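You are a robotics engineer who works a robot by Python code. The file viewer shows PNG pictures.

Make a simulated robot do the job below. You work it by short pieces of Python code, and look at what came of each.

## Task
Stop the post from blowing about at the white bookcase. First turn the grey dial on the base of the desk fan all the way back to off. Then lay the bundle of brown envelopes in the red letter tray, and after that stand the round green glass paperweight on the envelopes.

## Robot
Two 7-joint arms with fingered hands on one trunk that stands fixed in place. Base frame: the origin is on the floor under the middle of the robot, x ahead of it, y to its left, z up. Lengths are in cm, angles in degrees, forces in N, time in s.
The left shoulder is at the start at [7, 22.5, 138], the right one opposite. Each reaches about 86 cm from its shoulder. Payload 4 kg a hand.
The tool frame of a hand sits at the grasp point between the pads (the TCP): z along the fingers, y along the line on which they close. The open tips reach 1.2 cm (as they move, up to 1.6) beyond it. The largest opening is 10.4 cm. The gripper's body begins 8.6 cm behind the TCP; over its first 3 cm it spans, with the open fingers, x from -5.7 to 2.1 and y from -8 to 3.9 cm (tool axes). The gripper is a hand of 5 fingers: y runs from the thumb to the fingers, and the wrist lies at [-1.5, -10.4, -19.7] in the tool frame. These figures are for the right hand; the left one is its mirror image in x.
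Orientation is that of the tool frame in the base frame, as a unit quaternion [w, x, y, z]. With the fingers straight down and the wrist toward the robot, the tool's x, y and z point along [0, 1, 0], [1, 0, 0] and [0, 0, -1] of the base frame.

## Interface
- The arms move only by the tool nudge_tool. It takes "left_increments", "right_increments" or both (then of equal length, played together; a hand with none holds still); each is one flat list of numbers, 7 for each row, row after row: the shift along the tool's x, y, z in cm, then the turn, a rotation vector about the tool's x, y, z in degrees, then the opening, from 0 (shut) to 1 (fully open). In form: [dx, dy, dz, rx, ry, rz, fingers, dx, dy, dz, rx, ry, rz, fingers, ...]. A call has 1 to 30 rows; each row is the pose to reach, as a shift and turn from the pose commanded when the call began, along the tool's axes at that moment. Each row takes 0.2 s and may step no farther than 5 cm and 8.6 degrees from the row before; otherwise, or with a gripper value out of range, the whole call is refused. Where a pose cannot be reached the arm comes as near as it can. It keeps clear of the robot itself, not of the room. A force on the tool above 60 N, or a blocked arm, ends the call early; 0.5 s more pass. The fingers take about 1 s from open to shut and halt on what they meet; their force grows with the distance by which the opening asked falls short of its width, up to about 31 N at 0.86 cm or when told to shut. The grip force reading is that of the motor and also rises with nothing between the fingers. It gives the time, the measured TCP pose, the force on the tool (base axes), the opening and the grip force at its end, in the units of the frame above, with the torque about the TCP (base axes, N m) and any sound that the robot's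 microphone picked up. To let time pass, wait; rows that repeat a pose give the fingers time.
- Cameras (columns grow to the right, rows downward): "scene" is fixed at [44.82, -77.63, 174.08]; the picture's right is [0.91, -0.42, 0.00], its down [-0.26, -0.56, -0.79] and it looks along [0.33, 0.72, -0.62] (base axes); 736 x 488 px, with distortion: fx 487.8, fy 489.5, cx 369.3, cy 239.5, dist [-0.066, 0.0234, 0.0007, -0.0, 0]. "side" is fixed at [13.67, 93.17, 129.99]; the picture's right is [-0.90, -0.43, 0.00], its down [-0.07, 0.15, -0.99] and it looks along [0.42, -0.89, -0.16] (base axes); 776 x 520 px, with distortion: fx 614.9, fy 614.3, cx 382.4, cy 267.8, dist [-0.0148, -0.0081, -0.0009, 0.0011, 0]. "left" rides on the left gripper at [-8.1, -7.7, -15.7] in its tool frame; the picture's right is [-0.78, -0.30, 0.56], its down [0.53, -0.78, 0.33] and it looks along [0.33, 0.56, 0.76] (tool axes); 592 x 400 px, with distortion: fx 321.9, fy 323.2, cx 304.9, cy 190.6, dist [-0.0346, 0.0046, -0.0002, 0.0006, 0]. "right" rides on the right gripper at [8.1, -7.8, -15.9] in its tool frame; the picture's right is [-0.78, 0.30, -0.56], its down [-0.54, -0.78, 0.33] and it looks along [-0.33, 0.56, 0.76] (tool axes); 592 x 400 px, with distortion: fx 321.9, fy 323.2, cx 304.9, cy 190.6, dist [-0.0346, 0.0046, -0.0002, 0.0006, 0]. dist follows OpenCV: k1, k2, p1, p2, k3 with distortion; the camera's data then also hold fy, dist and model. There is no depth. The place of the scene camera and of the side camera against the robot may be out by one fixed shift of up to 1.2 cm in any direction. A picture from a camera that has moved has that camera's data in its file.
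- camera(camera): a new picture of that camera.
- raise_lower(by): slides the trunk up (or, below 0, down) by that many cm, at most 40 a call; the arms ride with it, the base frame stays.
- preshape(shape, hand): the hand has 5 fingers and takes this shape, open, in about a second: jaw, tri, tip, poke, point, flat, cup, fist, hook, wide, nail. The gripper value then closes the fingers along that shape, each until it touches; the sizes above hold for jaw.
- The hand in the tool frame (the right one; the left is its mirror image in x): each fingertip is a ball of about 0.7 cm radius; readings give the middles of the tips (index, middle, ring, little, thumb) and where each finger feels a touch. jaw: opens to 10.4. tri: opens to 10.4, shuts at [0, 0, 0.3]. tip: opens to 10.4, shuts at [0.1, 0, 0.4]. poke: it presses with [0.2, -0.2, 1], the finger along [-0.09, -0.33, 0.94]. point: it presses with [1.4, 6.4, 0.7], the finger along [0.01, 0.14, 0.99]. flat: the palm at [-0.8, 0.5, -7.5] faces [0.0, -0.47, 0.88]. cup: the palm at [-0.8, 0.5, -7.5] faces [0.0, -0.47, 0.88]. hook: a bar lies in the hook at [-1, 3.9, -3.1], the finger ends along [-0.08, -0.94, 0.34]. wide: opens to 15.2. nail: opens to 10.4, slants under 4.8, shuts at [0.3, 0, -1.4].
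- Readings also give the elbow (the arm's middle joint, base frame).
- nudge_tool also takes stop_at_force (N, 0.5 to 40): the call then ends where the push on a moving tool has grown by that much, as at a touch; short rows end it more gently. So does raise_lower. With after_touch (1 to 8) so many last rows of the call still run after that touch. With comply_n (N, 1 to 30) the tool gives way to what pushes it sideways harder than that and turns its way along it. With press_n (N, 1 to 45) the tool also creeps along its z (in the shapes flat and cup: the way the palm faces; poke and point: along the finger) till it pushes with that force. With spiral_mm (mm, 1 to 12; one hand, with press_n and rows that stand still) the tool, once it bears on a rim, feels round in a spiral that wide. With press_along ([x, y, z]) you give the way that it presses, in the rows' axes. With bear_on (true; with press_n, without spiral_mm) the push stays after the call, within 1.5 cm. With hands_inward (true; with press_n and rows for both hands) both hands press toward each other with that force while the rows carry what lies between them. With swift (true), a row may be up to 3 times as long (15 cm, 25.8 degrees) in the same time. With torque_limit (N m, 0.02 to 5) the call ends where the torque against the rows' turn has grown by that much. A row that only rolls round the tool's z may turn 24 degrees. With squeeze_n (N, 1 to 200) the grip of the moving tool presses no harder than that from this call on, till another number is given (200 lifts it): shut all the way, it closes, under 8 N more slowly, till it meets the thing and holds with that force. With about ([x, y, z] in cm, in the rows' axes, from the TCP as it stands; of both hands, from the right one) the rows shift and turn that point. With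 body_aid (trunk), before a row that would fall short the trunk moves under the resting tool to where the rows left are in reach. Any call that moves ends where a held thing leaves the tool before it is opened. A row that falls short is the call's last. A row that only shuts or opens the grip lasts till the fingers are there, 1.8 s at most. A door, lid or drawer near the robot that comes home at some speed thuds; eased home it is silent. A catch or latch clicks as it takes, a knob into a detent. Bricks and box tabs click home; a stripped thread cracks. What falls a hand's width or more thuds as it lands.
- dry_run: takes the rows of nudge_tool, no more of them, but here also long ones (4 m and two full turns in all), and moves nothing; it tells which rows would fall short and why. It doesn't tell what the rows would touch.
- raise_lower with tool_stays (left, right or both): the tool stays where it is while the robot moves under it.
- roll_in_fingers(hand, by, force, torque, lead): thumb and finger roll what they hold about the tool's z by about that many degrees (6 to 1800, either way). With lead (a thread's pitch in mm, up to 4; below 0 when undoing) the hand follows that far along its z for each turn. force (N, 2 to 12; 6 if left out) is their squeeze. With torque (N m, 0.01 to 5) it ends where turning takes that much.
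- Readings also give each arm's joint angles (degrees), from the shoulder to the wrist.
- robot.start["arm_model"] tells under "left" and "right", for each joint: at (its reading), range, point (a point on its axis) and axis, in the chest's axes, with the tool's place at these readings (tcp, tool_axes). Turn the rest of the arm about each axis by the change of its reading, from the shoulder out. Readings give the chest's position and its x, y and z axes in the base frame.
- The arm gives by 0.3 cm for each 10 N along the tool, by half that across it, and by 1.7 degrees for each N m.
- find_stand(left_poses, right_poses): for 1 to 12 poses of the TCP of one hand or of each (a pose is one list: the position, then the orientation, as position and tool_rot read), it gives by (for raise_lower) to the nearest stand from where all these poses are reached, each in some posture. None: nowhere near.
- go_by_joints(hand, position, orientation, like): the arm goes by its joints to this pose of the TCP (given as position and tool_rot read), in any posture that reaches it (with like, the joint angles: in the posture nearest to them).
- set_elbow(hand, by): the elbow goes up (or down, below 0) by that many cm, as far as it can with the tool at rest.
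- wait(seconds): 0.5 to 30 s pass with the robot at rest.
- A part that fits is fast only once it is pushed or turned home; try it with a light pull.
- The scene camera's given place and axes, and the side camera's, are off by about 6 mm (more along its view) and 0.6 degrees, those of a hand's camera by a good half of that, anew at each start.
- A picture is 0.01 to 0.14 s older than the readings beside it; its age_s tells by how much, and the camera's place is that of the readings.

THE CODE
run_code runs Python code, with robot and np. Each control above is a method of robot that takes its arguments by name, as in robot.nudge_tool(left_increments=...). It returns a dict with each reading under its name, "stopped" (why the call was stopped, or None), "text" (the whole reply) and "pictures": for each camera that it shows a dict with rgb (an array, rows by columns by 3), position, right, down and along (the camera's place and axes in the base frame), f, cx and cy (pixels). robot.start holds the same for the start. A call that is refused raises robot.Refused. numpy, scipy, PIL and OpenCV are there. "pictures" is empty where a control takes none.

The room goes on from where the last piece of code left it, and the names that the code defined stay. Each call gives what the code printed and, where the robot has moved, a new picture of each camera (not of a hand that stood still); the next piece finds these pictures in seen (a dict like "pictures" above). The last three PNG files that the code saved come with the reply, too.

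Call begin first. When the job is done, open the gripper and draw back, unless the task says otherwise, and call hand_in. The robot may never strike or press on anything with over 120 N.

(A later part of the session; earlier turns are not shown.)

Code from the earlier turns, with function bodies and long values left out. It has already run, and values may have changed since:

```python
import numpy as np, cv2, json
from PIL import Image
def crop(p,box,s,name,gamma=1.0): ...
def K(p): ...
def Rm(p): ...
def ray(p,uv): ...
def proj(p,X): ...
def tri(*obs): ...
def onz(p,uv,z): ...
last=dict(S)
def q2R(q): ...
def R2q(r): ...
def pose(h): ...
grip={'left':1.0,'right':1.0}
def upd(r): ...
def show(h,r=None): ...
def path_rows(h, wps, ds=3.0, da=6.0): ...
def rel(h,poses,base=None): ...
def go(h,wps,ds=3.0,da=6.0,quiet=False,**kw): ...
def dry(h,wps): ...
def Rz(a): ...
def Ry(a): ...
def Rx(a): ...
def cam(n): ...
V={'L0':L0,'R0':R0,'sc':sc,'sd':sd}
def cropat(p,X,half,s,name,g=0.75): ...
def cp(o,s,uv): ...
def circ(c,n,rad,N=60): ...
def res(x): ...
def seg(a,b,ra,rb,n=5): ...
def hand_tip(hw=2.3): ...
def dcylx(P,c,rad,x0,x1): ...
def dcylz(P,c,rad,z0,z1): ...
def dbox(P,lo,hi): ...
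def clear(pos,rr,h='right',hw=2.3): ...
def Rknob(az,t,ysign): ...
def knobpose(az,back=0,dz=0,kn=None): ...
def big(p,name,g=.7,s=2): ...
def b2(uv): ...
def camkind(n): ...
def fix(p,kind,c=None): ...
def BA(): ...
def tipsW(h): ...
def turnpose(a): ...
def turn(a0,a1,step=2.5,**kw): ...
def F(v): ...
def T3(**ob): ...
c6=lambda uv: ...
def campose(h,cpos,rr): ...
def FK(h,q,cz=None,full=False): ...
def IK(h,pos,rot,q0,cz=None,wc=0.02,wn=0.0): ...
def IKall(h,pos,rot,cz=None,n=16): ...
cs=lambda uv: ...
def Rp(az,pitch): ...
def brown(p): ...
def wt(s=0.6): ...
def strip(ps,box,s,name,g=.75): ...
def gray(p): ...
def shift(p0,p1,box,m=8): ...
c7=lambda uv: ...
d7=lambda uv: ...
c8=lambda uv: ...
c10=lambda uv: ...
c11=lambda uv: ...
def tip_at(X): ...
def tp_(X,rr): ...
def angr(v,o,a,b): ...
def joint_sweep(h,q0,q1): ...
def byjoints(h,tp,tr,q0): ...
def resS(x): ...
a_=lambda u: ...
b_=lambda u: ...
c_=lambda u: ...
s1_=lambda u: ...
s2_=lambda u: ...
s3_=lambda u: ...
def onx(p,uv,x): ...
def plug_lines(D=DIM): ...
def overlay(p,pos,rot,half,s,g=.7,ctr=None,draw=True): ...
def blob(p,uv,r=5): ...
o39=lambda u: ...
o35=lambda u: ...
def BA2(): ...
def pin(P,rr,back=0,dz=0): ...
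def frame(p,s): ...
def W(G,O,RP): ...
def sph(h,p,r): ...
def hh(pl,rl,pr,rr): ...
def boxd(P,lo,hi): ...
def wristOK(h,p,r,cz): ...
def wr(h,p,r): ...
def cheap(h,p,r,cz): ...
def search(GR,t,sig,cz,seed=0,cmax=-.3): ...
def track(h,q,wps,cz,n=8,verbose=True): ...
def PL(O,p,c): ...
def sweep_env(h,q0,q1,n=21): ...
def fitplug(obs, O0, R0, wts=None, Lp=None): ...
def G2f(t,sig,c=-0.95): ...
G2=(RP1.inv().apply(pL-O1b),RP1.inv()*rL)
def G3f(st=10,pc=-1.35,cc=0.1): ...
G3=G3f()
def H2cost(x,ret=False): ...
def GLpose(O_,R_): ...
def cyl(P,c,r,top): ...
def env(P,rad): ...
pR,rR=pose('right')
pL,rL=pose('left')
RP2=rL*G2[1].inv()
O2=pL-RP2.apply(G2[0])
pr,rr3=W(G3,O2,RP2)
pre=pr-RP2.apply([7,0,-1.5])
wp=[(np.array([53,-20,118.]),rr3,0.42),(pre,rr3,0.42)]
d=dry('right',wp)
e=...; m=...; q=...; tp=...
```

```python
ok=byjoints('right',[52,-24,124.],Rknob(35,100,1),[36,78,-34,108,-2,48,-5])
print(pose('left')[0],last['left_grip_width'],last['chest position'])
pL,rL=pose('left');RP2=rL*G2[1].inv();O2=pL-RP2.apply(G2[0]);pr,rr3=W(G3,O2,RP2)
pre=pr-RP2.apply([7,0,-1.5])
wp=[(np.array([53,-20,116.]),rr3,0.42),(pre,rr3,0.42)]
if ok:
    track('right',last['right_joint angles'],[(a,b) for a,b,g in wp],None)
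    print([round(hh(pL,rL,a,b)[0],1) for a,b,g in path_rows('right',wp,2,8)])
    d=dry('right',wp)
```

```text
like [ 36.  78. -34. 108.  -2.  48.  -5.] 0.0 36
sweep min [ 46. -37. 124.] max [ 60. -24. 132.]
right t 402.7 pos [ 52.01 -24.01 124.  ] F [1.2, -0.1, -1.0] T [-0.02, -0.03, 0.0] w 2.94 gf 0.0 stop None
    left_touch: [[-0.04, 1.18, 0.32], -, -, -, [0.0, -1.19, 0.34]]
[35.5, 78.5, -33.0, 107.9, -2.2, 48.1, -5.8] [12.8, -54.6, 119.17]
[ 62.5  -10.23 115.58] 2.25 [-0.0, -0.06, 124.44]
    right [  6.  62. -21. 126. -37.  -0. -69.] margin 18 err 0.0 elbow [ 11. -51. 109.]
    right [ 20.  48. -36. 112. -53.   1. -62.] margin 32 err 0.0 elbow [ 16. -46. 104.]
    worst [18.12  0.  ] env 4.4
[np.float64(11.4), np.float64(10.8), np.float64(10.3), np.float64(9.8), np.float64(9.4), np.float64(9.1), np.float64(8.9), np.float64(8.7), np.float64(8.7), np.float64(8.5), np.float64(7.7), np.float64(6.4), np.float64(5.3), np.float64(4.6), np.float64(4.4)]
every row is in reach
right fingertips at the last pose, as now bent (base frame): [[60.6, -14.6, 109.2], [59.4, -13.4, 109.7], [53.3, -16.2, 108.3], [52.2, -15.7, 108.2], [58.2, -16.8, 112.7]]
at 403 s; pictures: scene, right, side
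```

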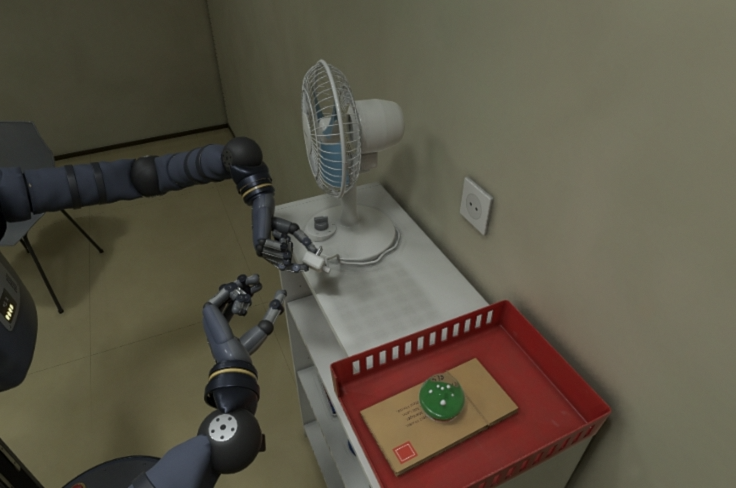

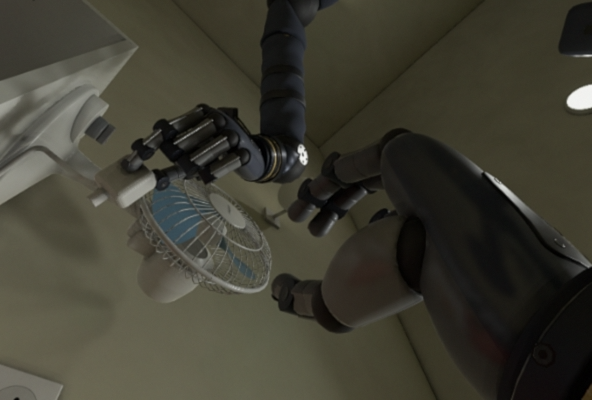

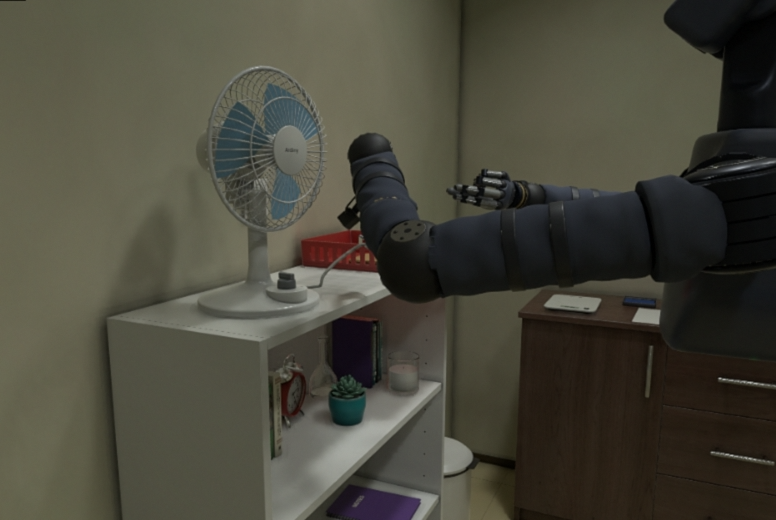

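```python
r=go('right',wp,ds=1.5,da=5)
pL,rL=pose('left');RP2=rL*G2[1].inv();O2=pL-RP2.apply(G2[0]);print(O2)
V['L57']=cam('left');V['R55']=cam('right');V['sc27']=cam('scene')
Image.fromarray(overlay(F('L57'),O2,RP2,75,6)).save('a.png');Image.fromarray(overlay(F('R55'),O2,RP2,60,8)).save('b.png');Image.fromarray(overlay(F('sc27'),O2,RP2,40,11)).save('c.png')
```

```text
right t 407.7 pos [ 58.99 -15.41 110.72] F [-1.0, 0.2, 0.5] T [0.02, 0.03, 0.0] w 4.11 gf 0.0 stop None
    left_touch: [[0.04, 1.18, 0.26], -, -, -, [0.05, -1.11, 0.24]]
   err [ 0.06  0.05 -0.14] 0.3 J [20.5, 49.2, -36.8, 111.9, -33.3, 0.4, -80.7] elbow [16.42, -46.8, 104.11]
[ 64.09165042 -10.3249841  115.9535695 ]
origin (246, 191) scale 6
origin (202, 204) scale 8
origin (275, 215) scale 11
at 408 s; pictures: scene, right, side, a.png, b.png, c.png
```

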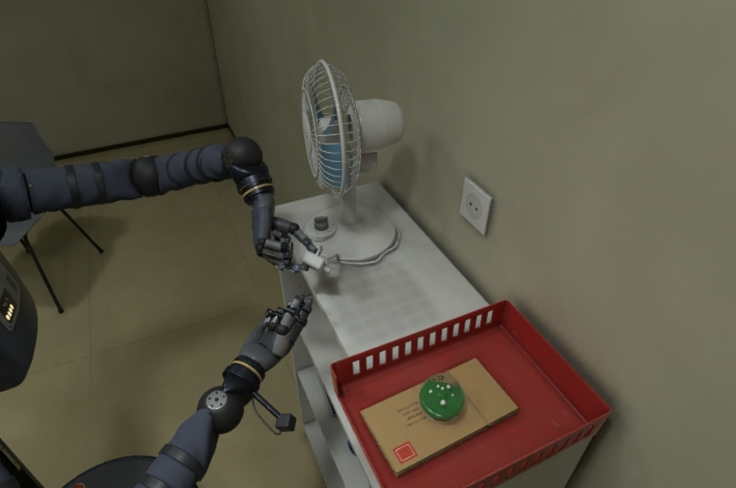

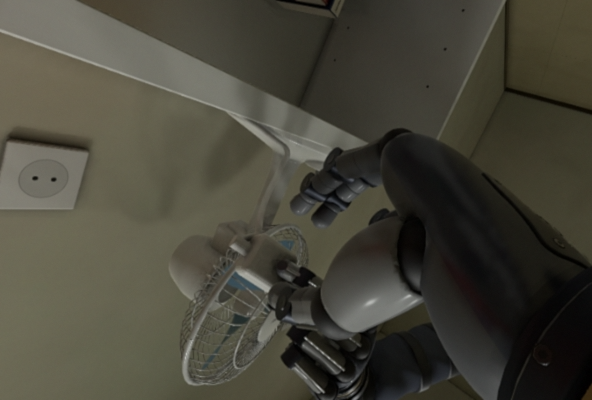

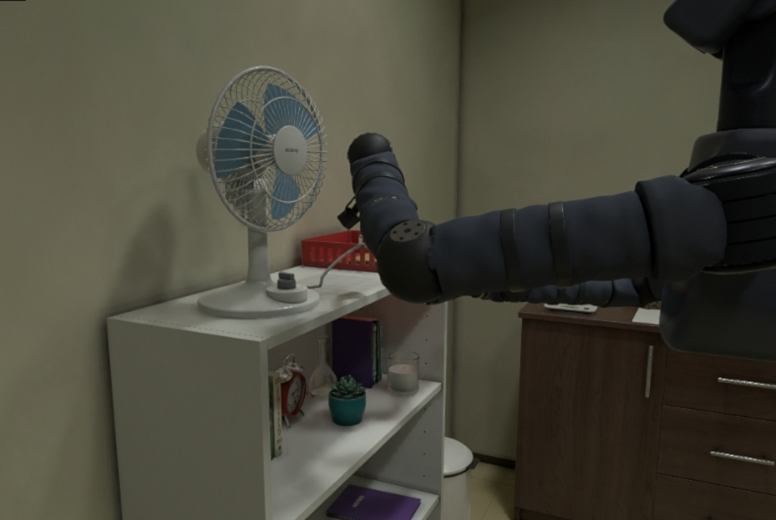

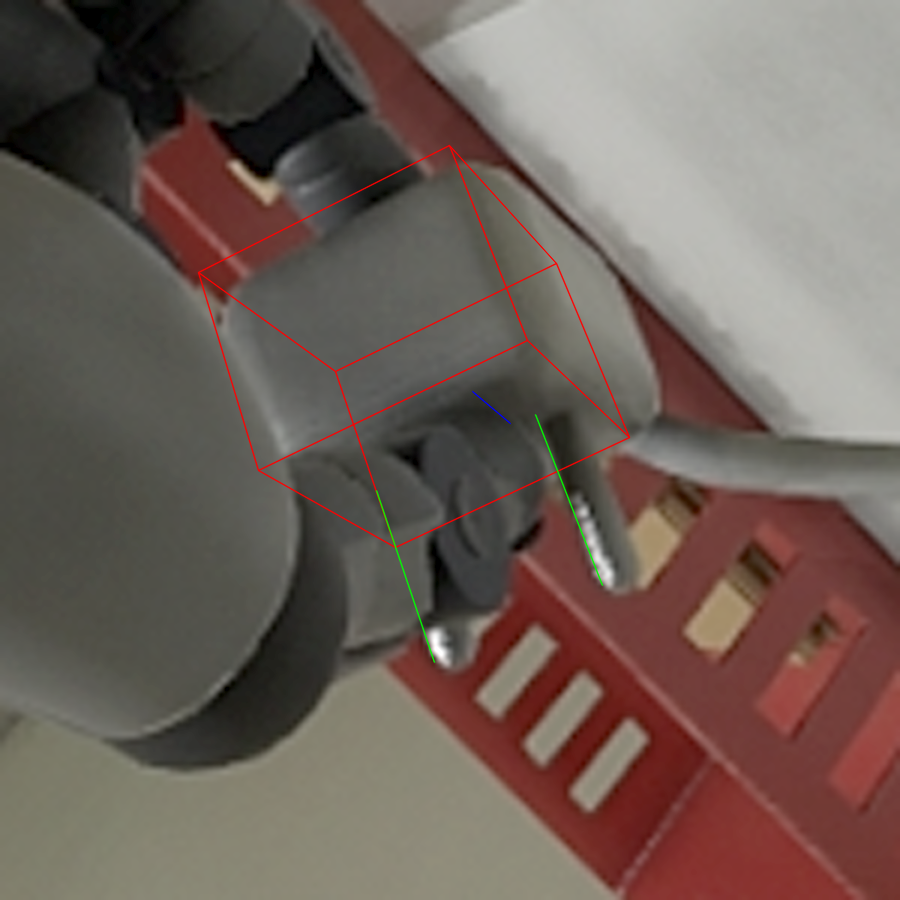

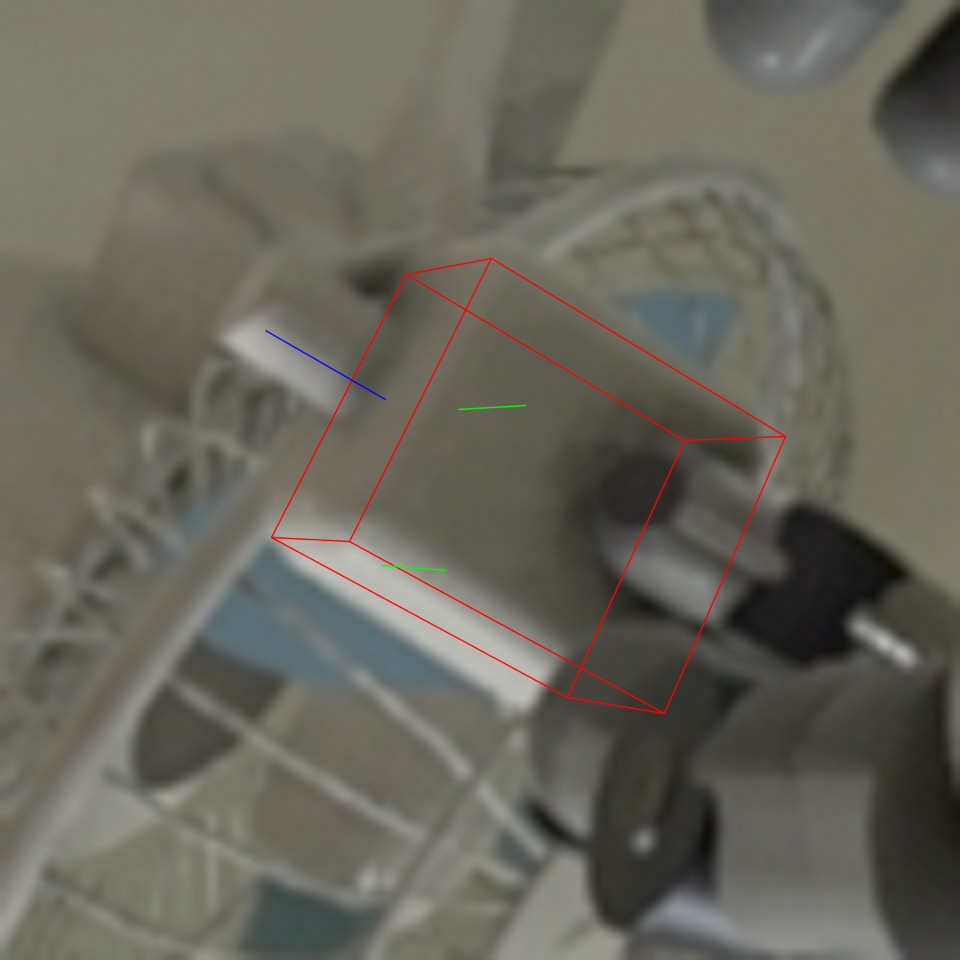

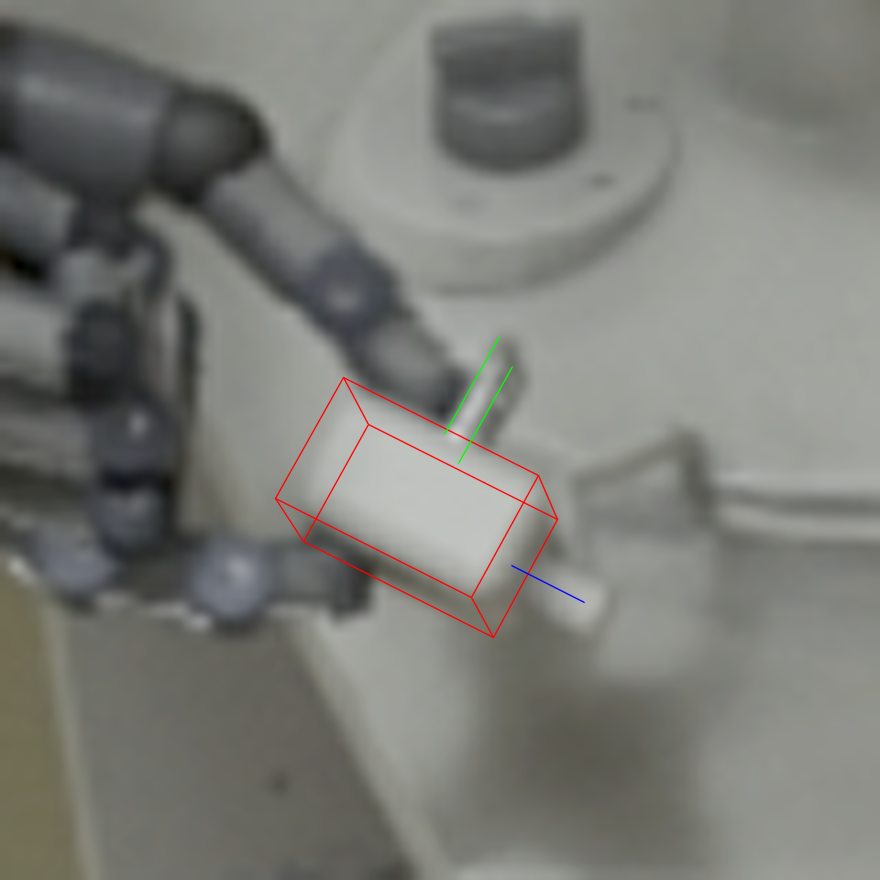

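```python
O2=O2+RP2.apply([.08,.03,.25])
pr,rr3=W(G3,O2,RP2)
wp=[(pr-RP2.apply([3.5,0,0]),rr3,0.47),(pr,rr3,0.47)]
d=dry('right',wp)
if 'every row' in d['text']:
    r=go('right',wp[:1],ds=1.0)
    V['L58']=cam('left');V['R56']=cam('right');V['sc28']=cam('scene')
    print('tips in plug frame',RP2.inv().apply(tipsW('right')-O2).round(2))
    Image.fromarray(overlay(F('L58'),O2,RP2,75,6)).save('a.png');Image.fromarray(overlay(F('R56'),O2,RP2,90,5)).save('b.png');Image.fromarray(overlay(F('sc28'),O2,RP2,50,9)).save('c.png')
```

```text
every row is in reach
right fingertips at the last pose, as now bent (base frame): [[65.0, -10.2, 113.1], [63.9, -8.9, 113.5], [57.5, -12.1, 112.5], [56.4, -11.5, 112.4], [62.2, -13.0, 117.3]]
right t 408.9 pos [ 60.66 -12.98 113.18] F [0.4, -1.0, -0.4] T [0.02, 0.02, -0.01] w 4.89 gf 0.1 stop None
    left_touch: [[0.05, 1.15, 0.27], -, -, -, [0.01, -1.25, 0.27]]
   err [-0.03 -0.07  0.08] 0.3 J [31.1, 48.9, -45.9, 111.4, -31.0, -5.2, -79.1] elbow [19.93, -46.42, 106.14]
tips in plug frame [[ -4.23  -3.01   1.02]
 [ -4.21  -3.08  -0.81]
 [-10.91  -0.11  -2.37]
 [-11.39  -0.37  -3.48]
 [ -5.46   3.16   0.05]]
origin (247, 193) scale 6
origin (177, 160) scale 5
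origin (266, 205) scale 9
at 409 s; pictures: scene, right, side, a.png, b.png, c.png
```

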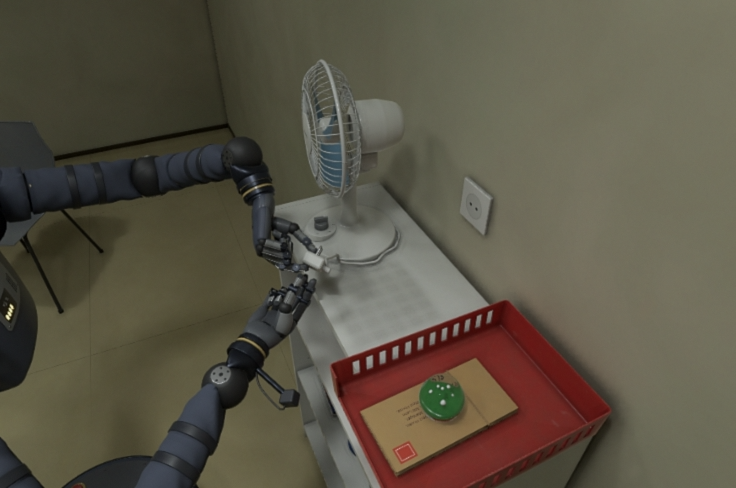

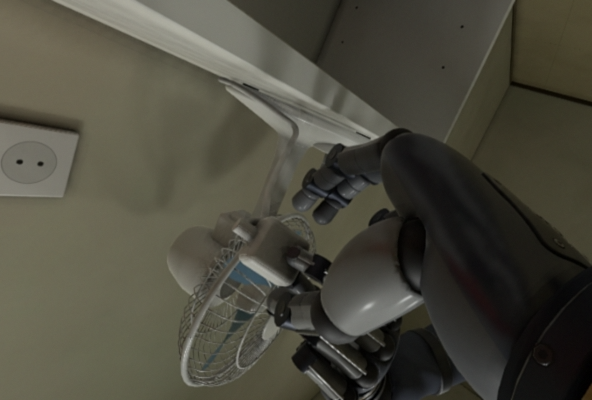

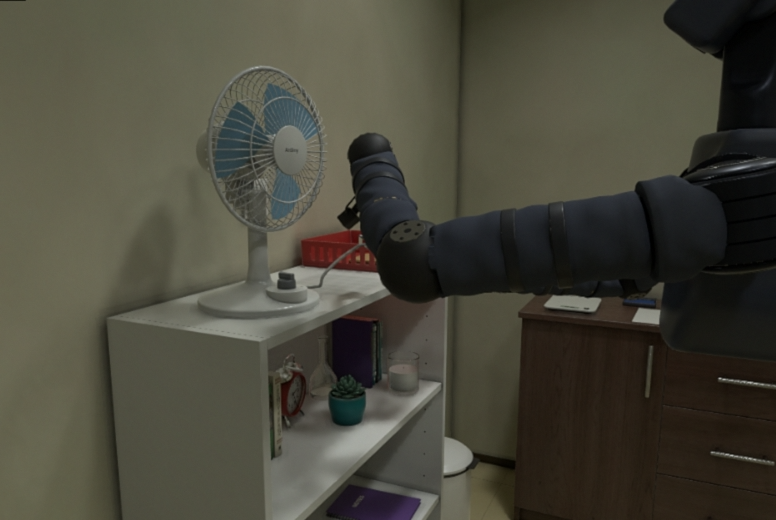

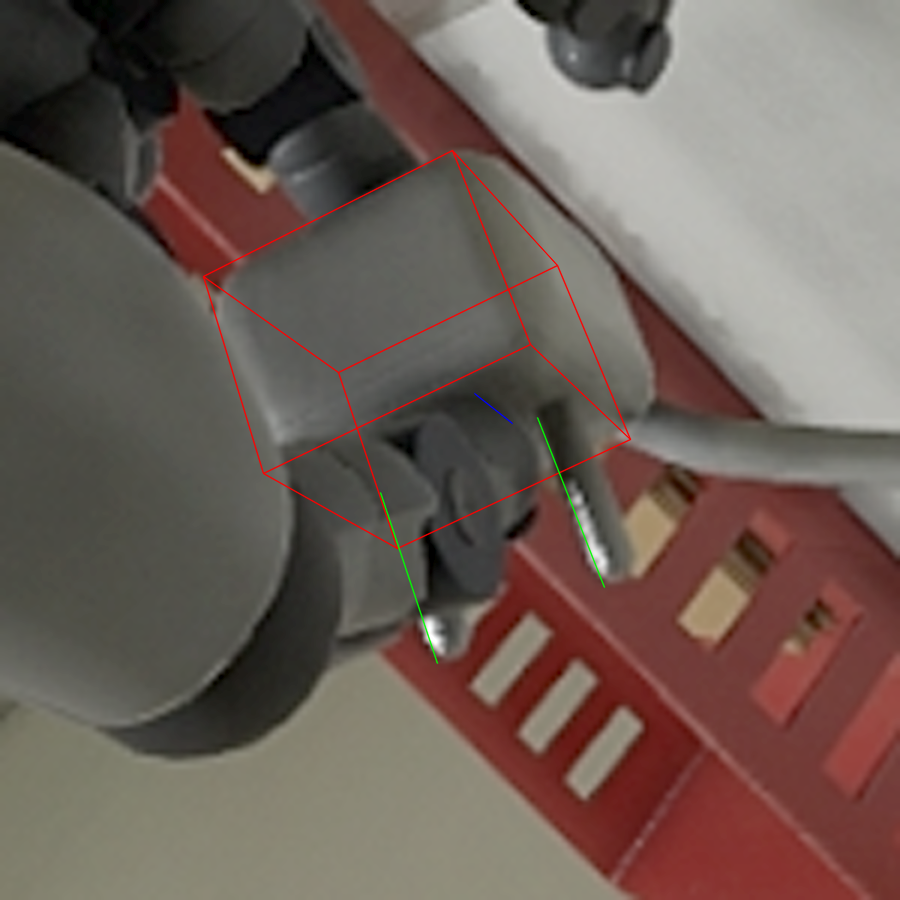

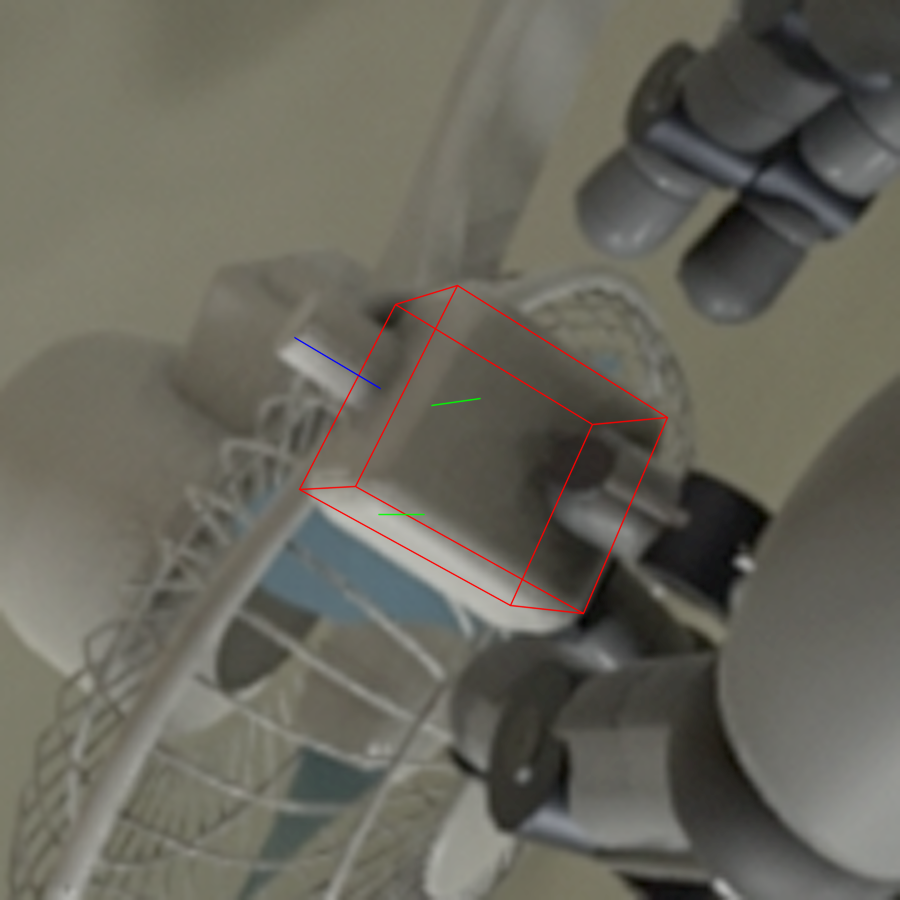

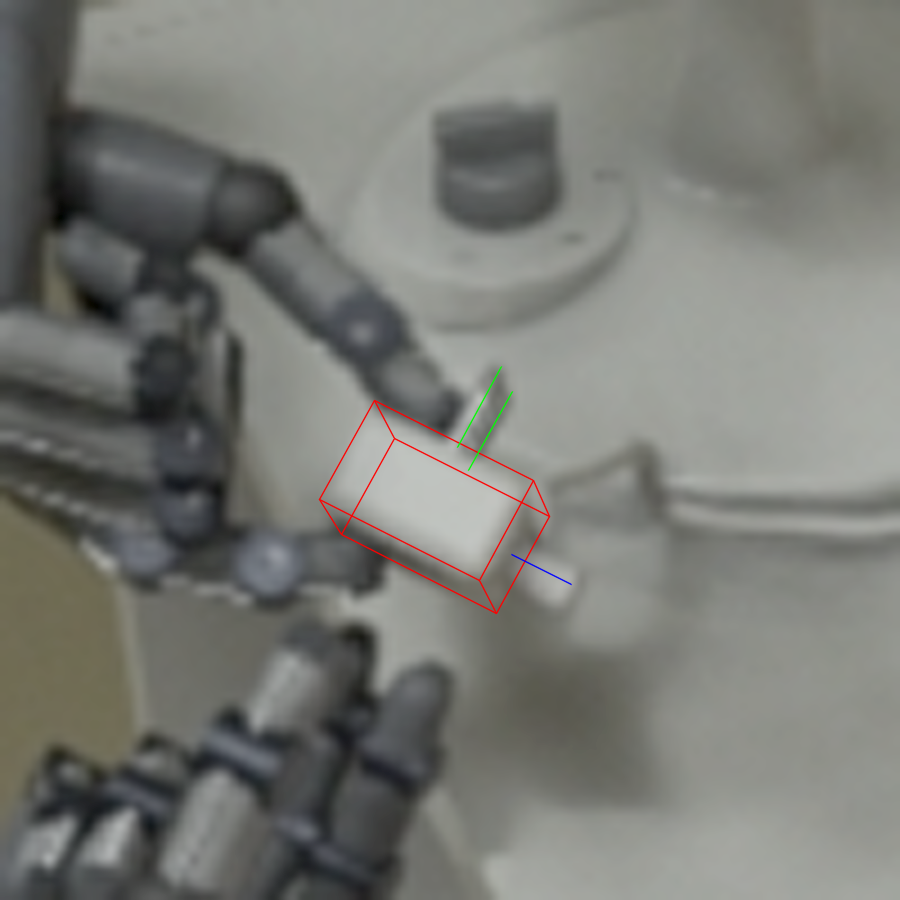

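```python
r=go('right',wp[1:],ds=0.5,stop_at_force=3)
w=wt(0.5)
V['L59']=cam('left');V['R57']=cam('right');V['sc29']=cam('scene')
print('tips in plug frame',RP2.inv().apply(tipsW('right')-O2).round(2),last.get('right_touch'),last['left_touch'])
Image.fromarray(overlay(F('L59'),O2,RP2,90,5)).save('a.png');Image.fromarray(overlay(F('R57'),O2,RP2,90,5)).save('b.png');Image.fromarray(overlay(F('sc29'),O2,RP2,50,9)).save('c.png')
```

```text
right t 410.9 pos [ 63.15 -11.41 115.08] F [-0.1, -0.5, 0.1] T [-0.01, -0.02, 0.0] w 4.9 gf 0.0 stop None
    left_touch: [[-0.06, 1.27, 0.3], -, -, -, [0.03, -1.16, 0.32]]
   err [-0.03 -0.12  0.14] 0.3 J [41.3, 47.4, -53.7, 107.9, -27.7, -7.7, -78.8] elbow [23.31, -46.14, 107.7]
  wait t 411.4 R [0.02, -0.21, -0.1] [0.0, 0.02, 0.0] L [-0.39, 0.49, -0.85] []
tips in plug frame [[-0.77 -2.94  1.05]
 [-0.74 -3.02 -0.77]
 [-7.42 -0.03 -2.34]
 [-7.9  -0.29 -3.45]
 [-1.96  3.23  0.07]] [[0.14, 0.72, 0.46], None, None, None, [-0.11, -0.63, 0.51]] [[0.0, 1.17, 0.3], None, None, None, [-0.04, -1.18, 0.31]]
origin (233, 178) scale 5
origin (198, 160) scale 5
origin (266, 205) scale 9
at 411 s; pictures: scene, right, side, a.png, b.png, c.png
```

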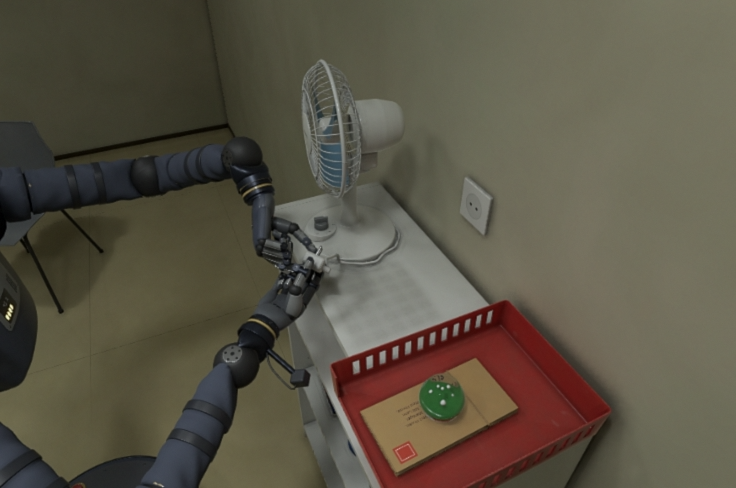

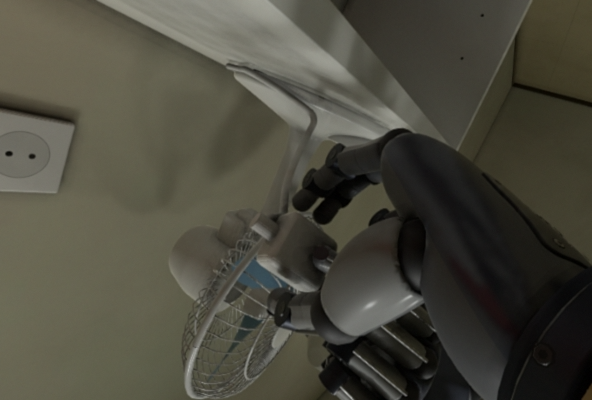

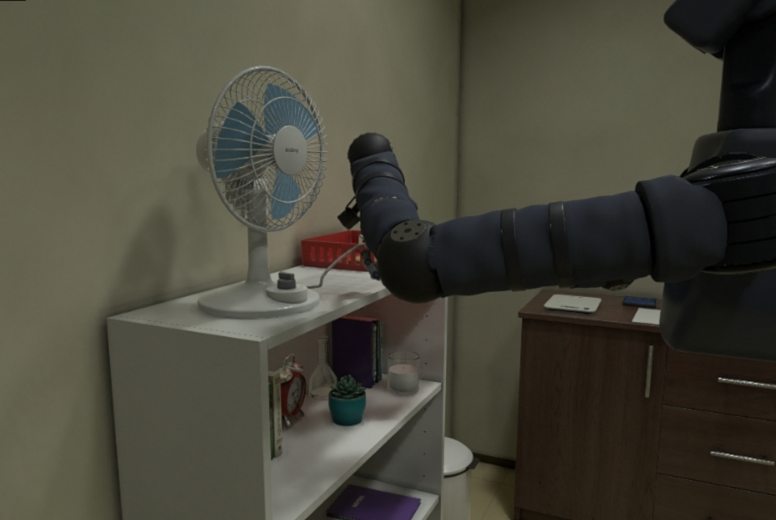

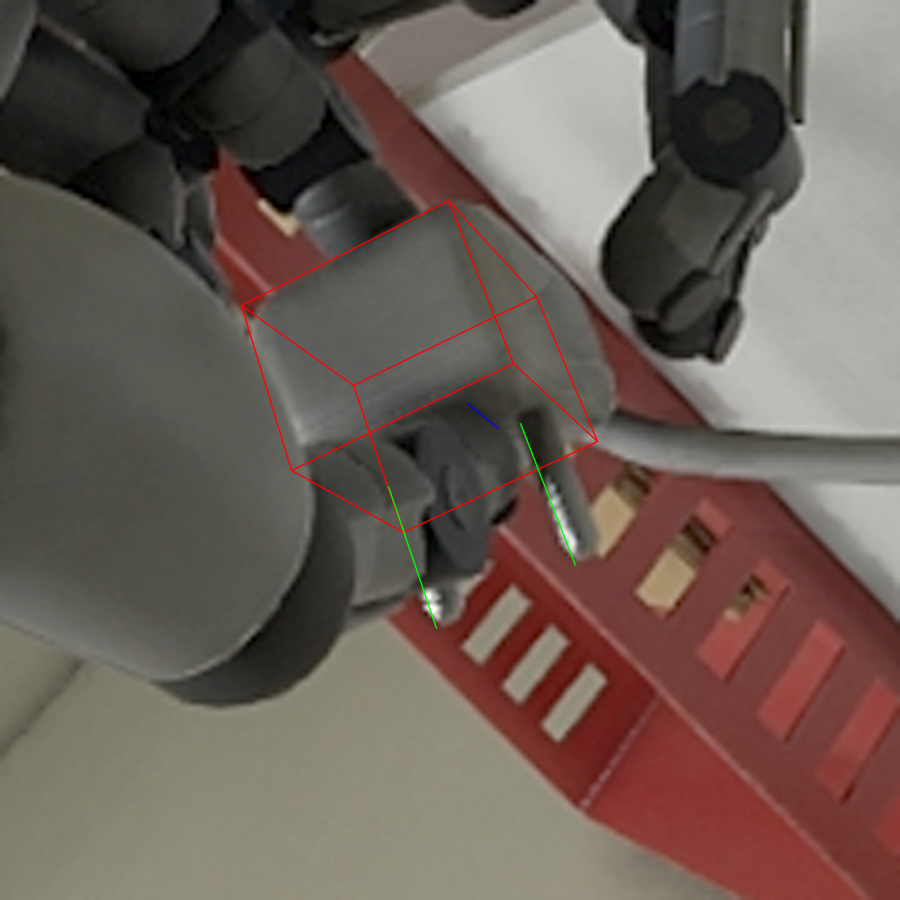

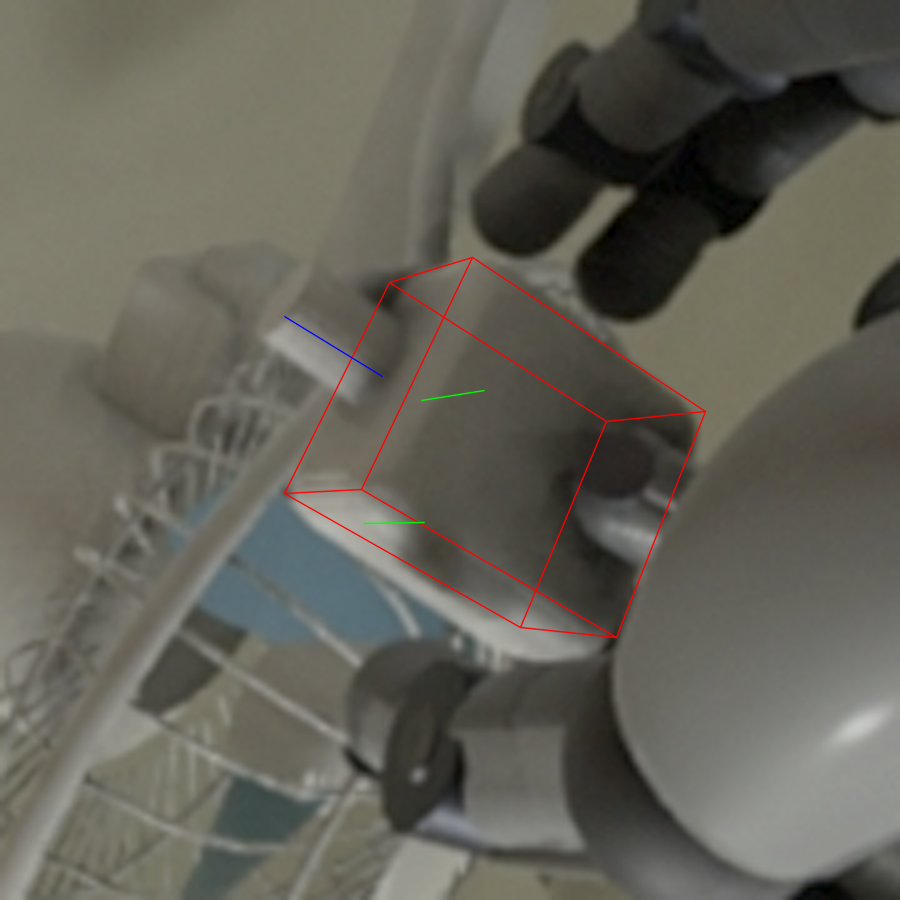

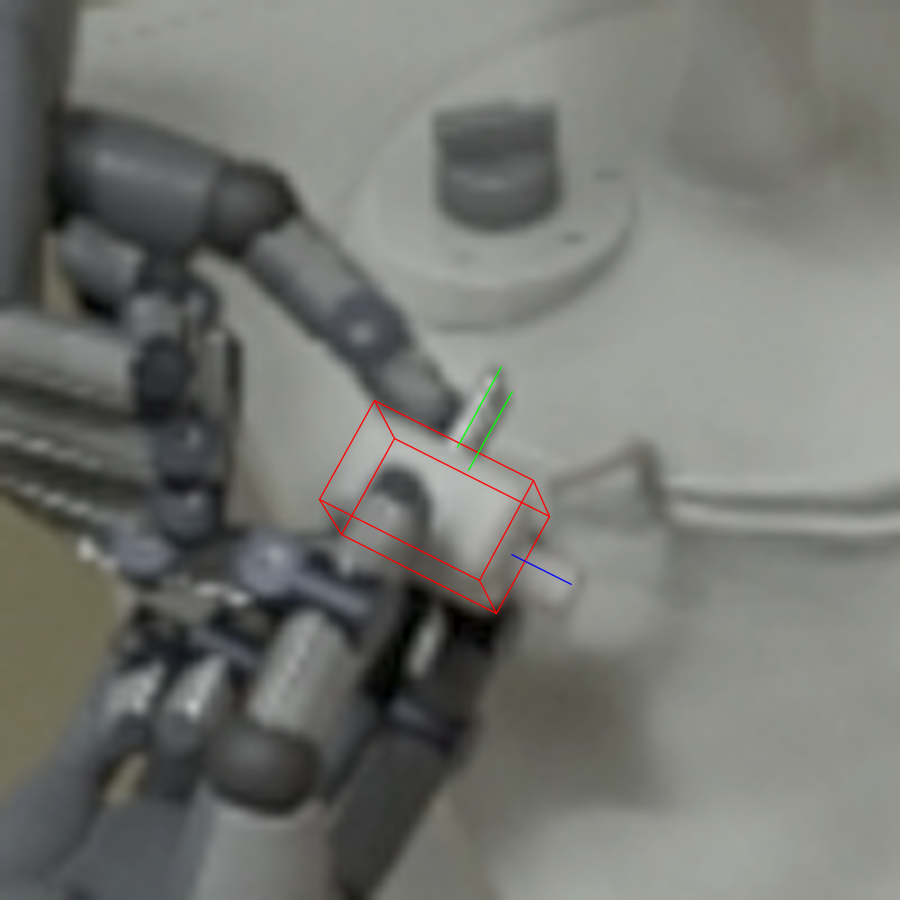

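```python
rows=[]
for g in (.40,.35,.31,.27,.22,0,0): rows+=[0,0,0,0,0,0,g]
r=upd(robot.nudge_tool(right_increments=rows,squeeze_n=20));grip['right']=0.0
show('right',r);show('left',r)
w=wt(0.6);print(w['right_grip_width'],w['right_gripper_force'],w.get('right_touch'))
V['L60']=cam('left');V['R58']=cam('right');V['sc30']=cam('scene')
print('tips in plug frame',RP2.inv().apply(tipsW('right')-O2).round(2))
Image.fromarray(overlay(F('L60'),O2,RP2,90,5)).save('a.png');Image.fromarray(overlay(F('R58'),O2,RP2,90,5)).save('b.png');Image.fromarray(overlay(F('sc30'),O2,RP2,50,9)).save('c.png')
```

```text
right t 413.5 pos [ 63.11 -11.45 115.09] F [-1.3, -2.0, 2.8] T [-0.01, 0.0, 0.03] w 3.17 gf 20.3 stop None
    left_touch: [[-0.08, 1.23, 0.24], -, -, -, [0.15, -1.14, 0.33]]
    right_touch: [[0.91, 2.02, 0.4], [-0.82, 1.8, 0.39], -, -, [0.02, -1.78, 0.24]]
left t 413.5 pos [ 62.53 -10.2  115.58] F [1.6, 1.2, -2.2] T [0.01, -0.01, -0.01] w 2.25 gf 15.9 stop None
    left_touch: [[-0.08, 1.23, 0.24], -, -, -, [0.15, -1.14, 0.33]]
    right_touch: [[0.91, 2.02, 0.4], [-0.82, 1.8, 0.39], -, -, [0.02, -1.78, 0.24]]
  wait t 414.1 R [-1.28, -1.6, 1.36] [0.0, -0.04, 0.02] L [1.08, 1.66, -2.49] []
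3.17 20.1 [[0.9, 1.95, 0.51], [-0.86, 1.82, 0.39], None, None, [-0.03, -1.76, 0.16]]
tips in plug frame [[-0.97 -2.15  1.02]
 [-1.09 -2.08 -0.71]
 [-8.26 -0.61 -2.35]
 [-8.81 -0.57 -3.48]
 [-1.73  2.34  0.2 ]]
origin (232, 178) scale 5
origin (198, 159) scale 5
origin (266, 205) scale 9
at 414 s; pictures: scene, right, side, a.png, b.png, c.png
```

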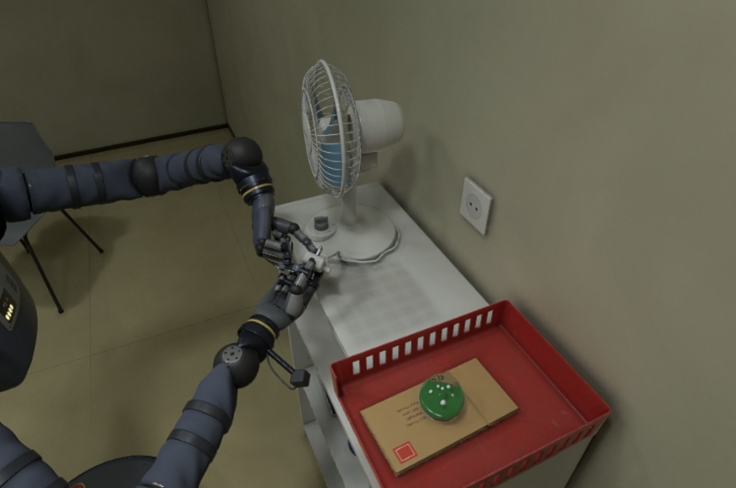

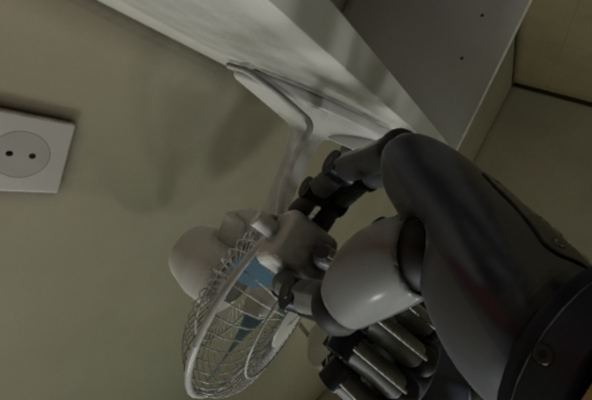

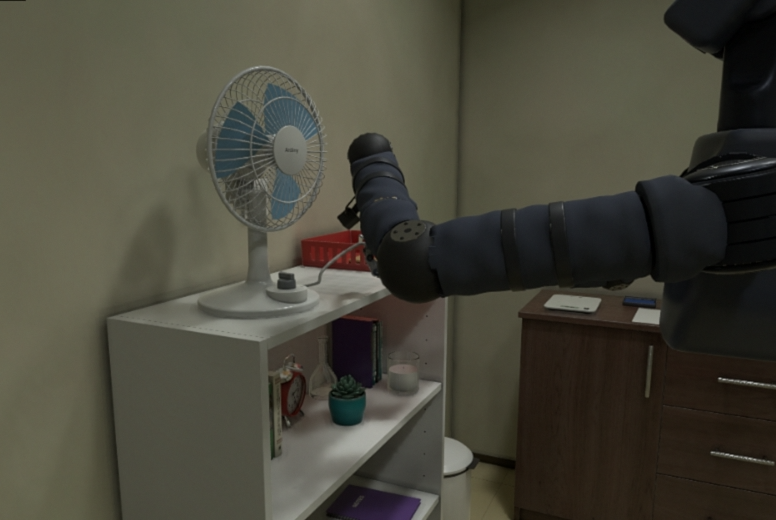

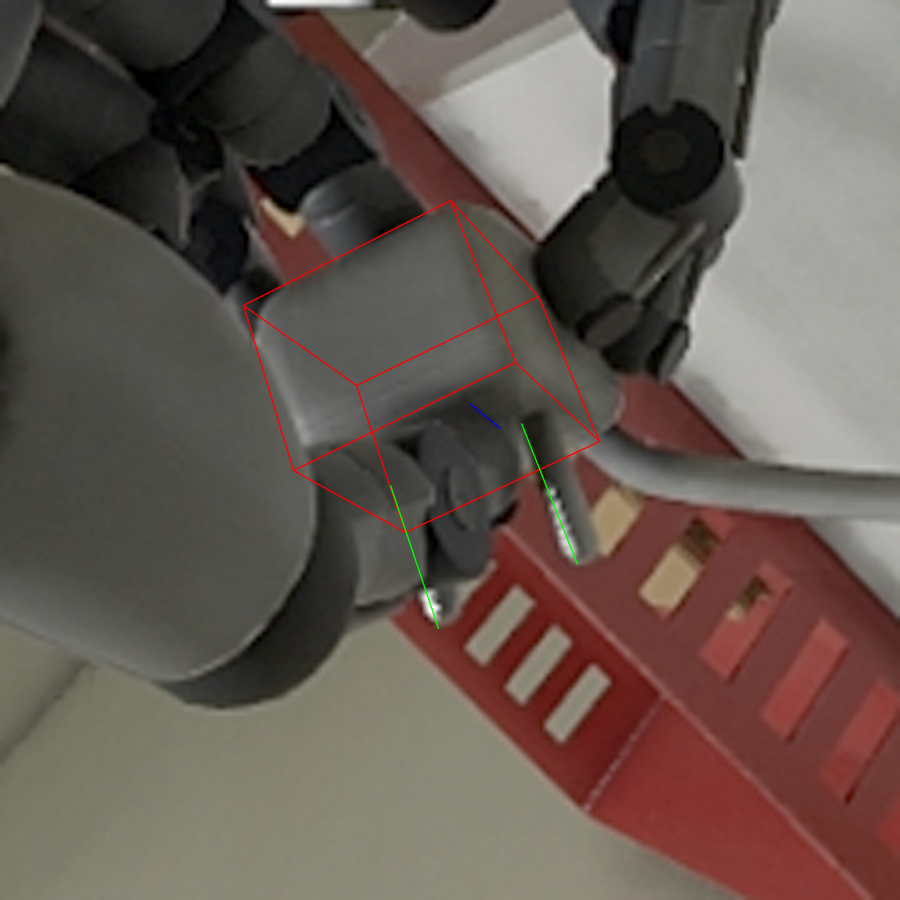

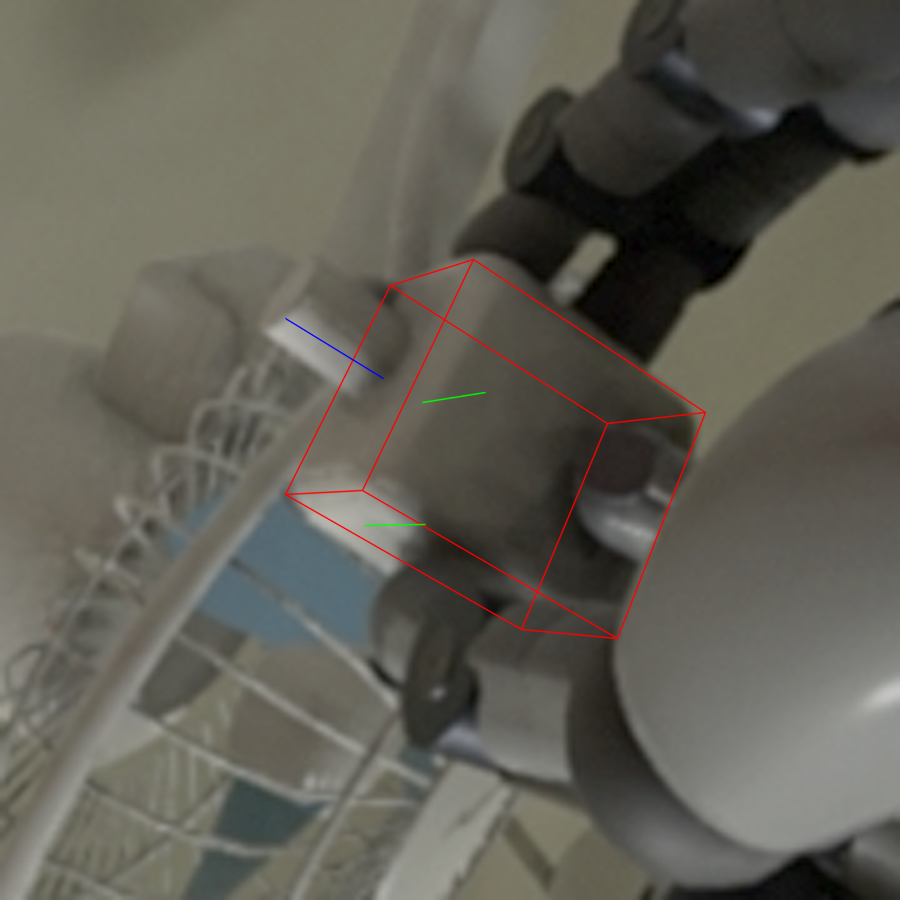

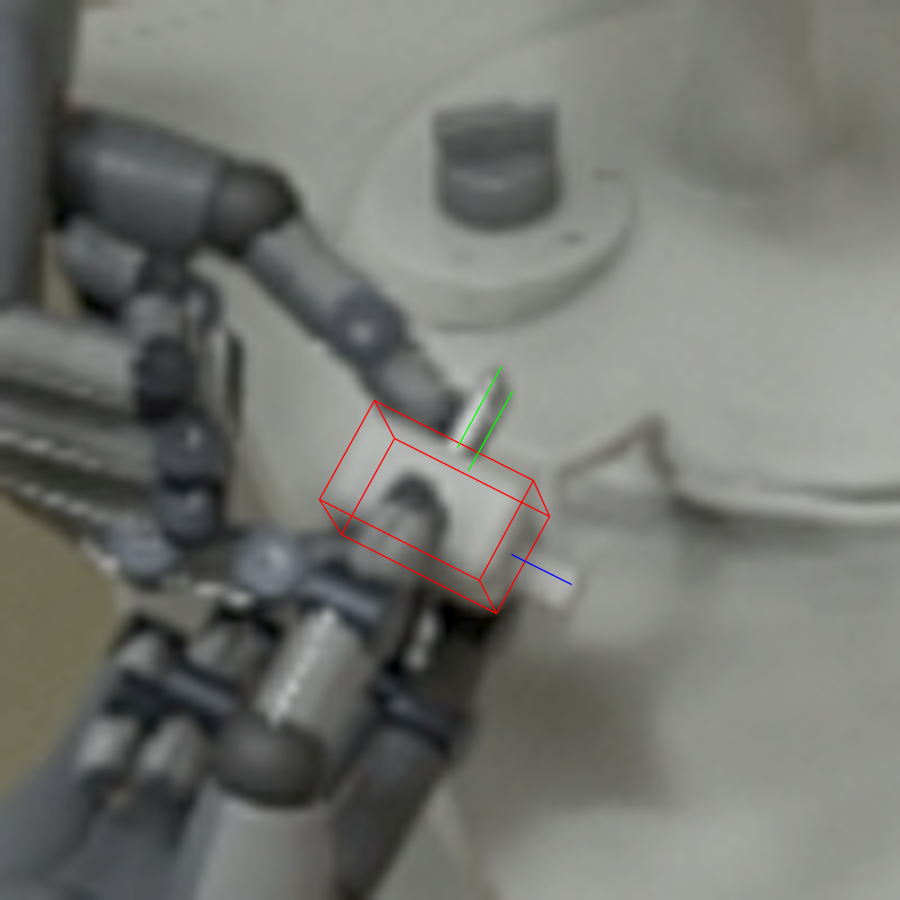

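```python
pL,rL=pose('left');cW=RP2.apply([0,0,1])
r=go('left',[(pL,rL,0.27),(pL,rL,0.31),(pL,rL,0.31)])
wp=[(pL-cW*4,rL,0.31),(pL-cW*9+[-2,0,1],rL,0.31)]
for p_,r_,g in wp: print(env(*sph('left',p_,r_)).round(1),hh(p_,r_,*pose('right')))
d=dry('left',wp)
if 'every row' in d['text']:
    r=go('left',wp[:1],ds=0.7,stop_at_force=4)
    if not r['stopped']: r=go('left',wp[1:],ds=1.5)
w=wt(0.6);print(w['right_grip_width'],w['right_gripper_force'],w.get('right_touch'))
V['L61']=cam('left');V['R59']=cam('right');V['sc31']=cam('scene')
Image.fromarray(overlay(F('L61'),O2,RP2,55,8)).save('a.png');Image.fromarray(overlay(F('R59'),O2,RP2,90,5)).save('b.png');Image.fromarray(overlay(F('sc31'),O2,RP2,50,9)).save('c.png')
```

```text
left t 416.0 pos [ 62.53 -10.24 115.61] F [-0.7, 0.1, 0.3] T [0.0, 0.02, 0.0] w 3.38 gf 0.0 stop None
    right_touch: [[0.89, 2.01, 0.55], [-0.85, 1.96, 0.38], -, -, [0.11, -1.72, 0.22]]
   err [ 0.   -0.03  0.03] 0.1 J [77.5, 12.6, -58.4, 77.1, -90.6, 68.9, 53.3] elbow [39.01, 28.19, 118.66]
[ 8.3 11.  22.3 32.8 13.1] (np.float64(2.5400720818385087), (np.int64(1), np.int64(10)))
[12.6 15.6 26.7 38.4 16.2] (np.float64(7.006784987157306), (np.int64(0), np.int64(10)))
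every row is in reach
left fingertips at the last pose, as now bent (base frame): [[53.4, -5.0, 117.5], [51.7, -1.2, 121.7], [51.0, -1.8, 123.4], [50.5, -2.1, 124.7], [56.7, -2.8, 120.1]]
left t 418.1 pos [ 60.03  -7.31 116.78] F [-0.8, 0.0, -0.1] T [0.01, 0.0, -0.03] w 3.38 gf 0.0 stop None
    right_touch: [[0.87, 2.07, 0.53], [-0.84, 1.96, 0.33], -, -, [0.08, -1.69, 0.15]]
   err [0.11 0.03 0.2 ] 0.1 J [76.6, 18.7, -57.2, 86.7, -89.8, 70.2, 57.5] elbow [38.04, 31.4, 118.12]
left t 419.6 pos [ 54.75  -3.78 118.77] F [0.3, 0.8, 0.3] T [-0.02, 0.0, 0.02] w 3.38 gf 0.0 stop None
    right_touch: [[0.81, 2.05, 0.52], [-0.91, 1.93, 0.32], -, -, [-0.08, -1.75, 0.21]]
   err [ 0.08 -0.02 -0.06] 0.1 J [75.9, 26.9, -54.7, 101.4, -88.1, 72.0, 65.5] elbow [36.52, 35.89, 118.59]
  wait t 420.2 R [0.09, -0.39, -0.37] [-0.02, 0.0, 0.02] L [-0.27, 0.21, 0.15] []
3.13 20.0 [[0.79, 1.95, 0.39], [-0.95, 1.92, 0.37], None, None, [0.0, -1.7, 0.15]]
origin (324, 248) scale 8
origin (198, 160) scale 5
origin (266, 205) scale 9
at 420 s; pictures: scene, left, side, a.png, b.png, c.png
```

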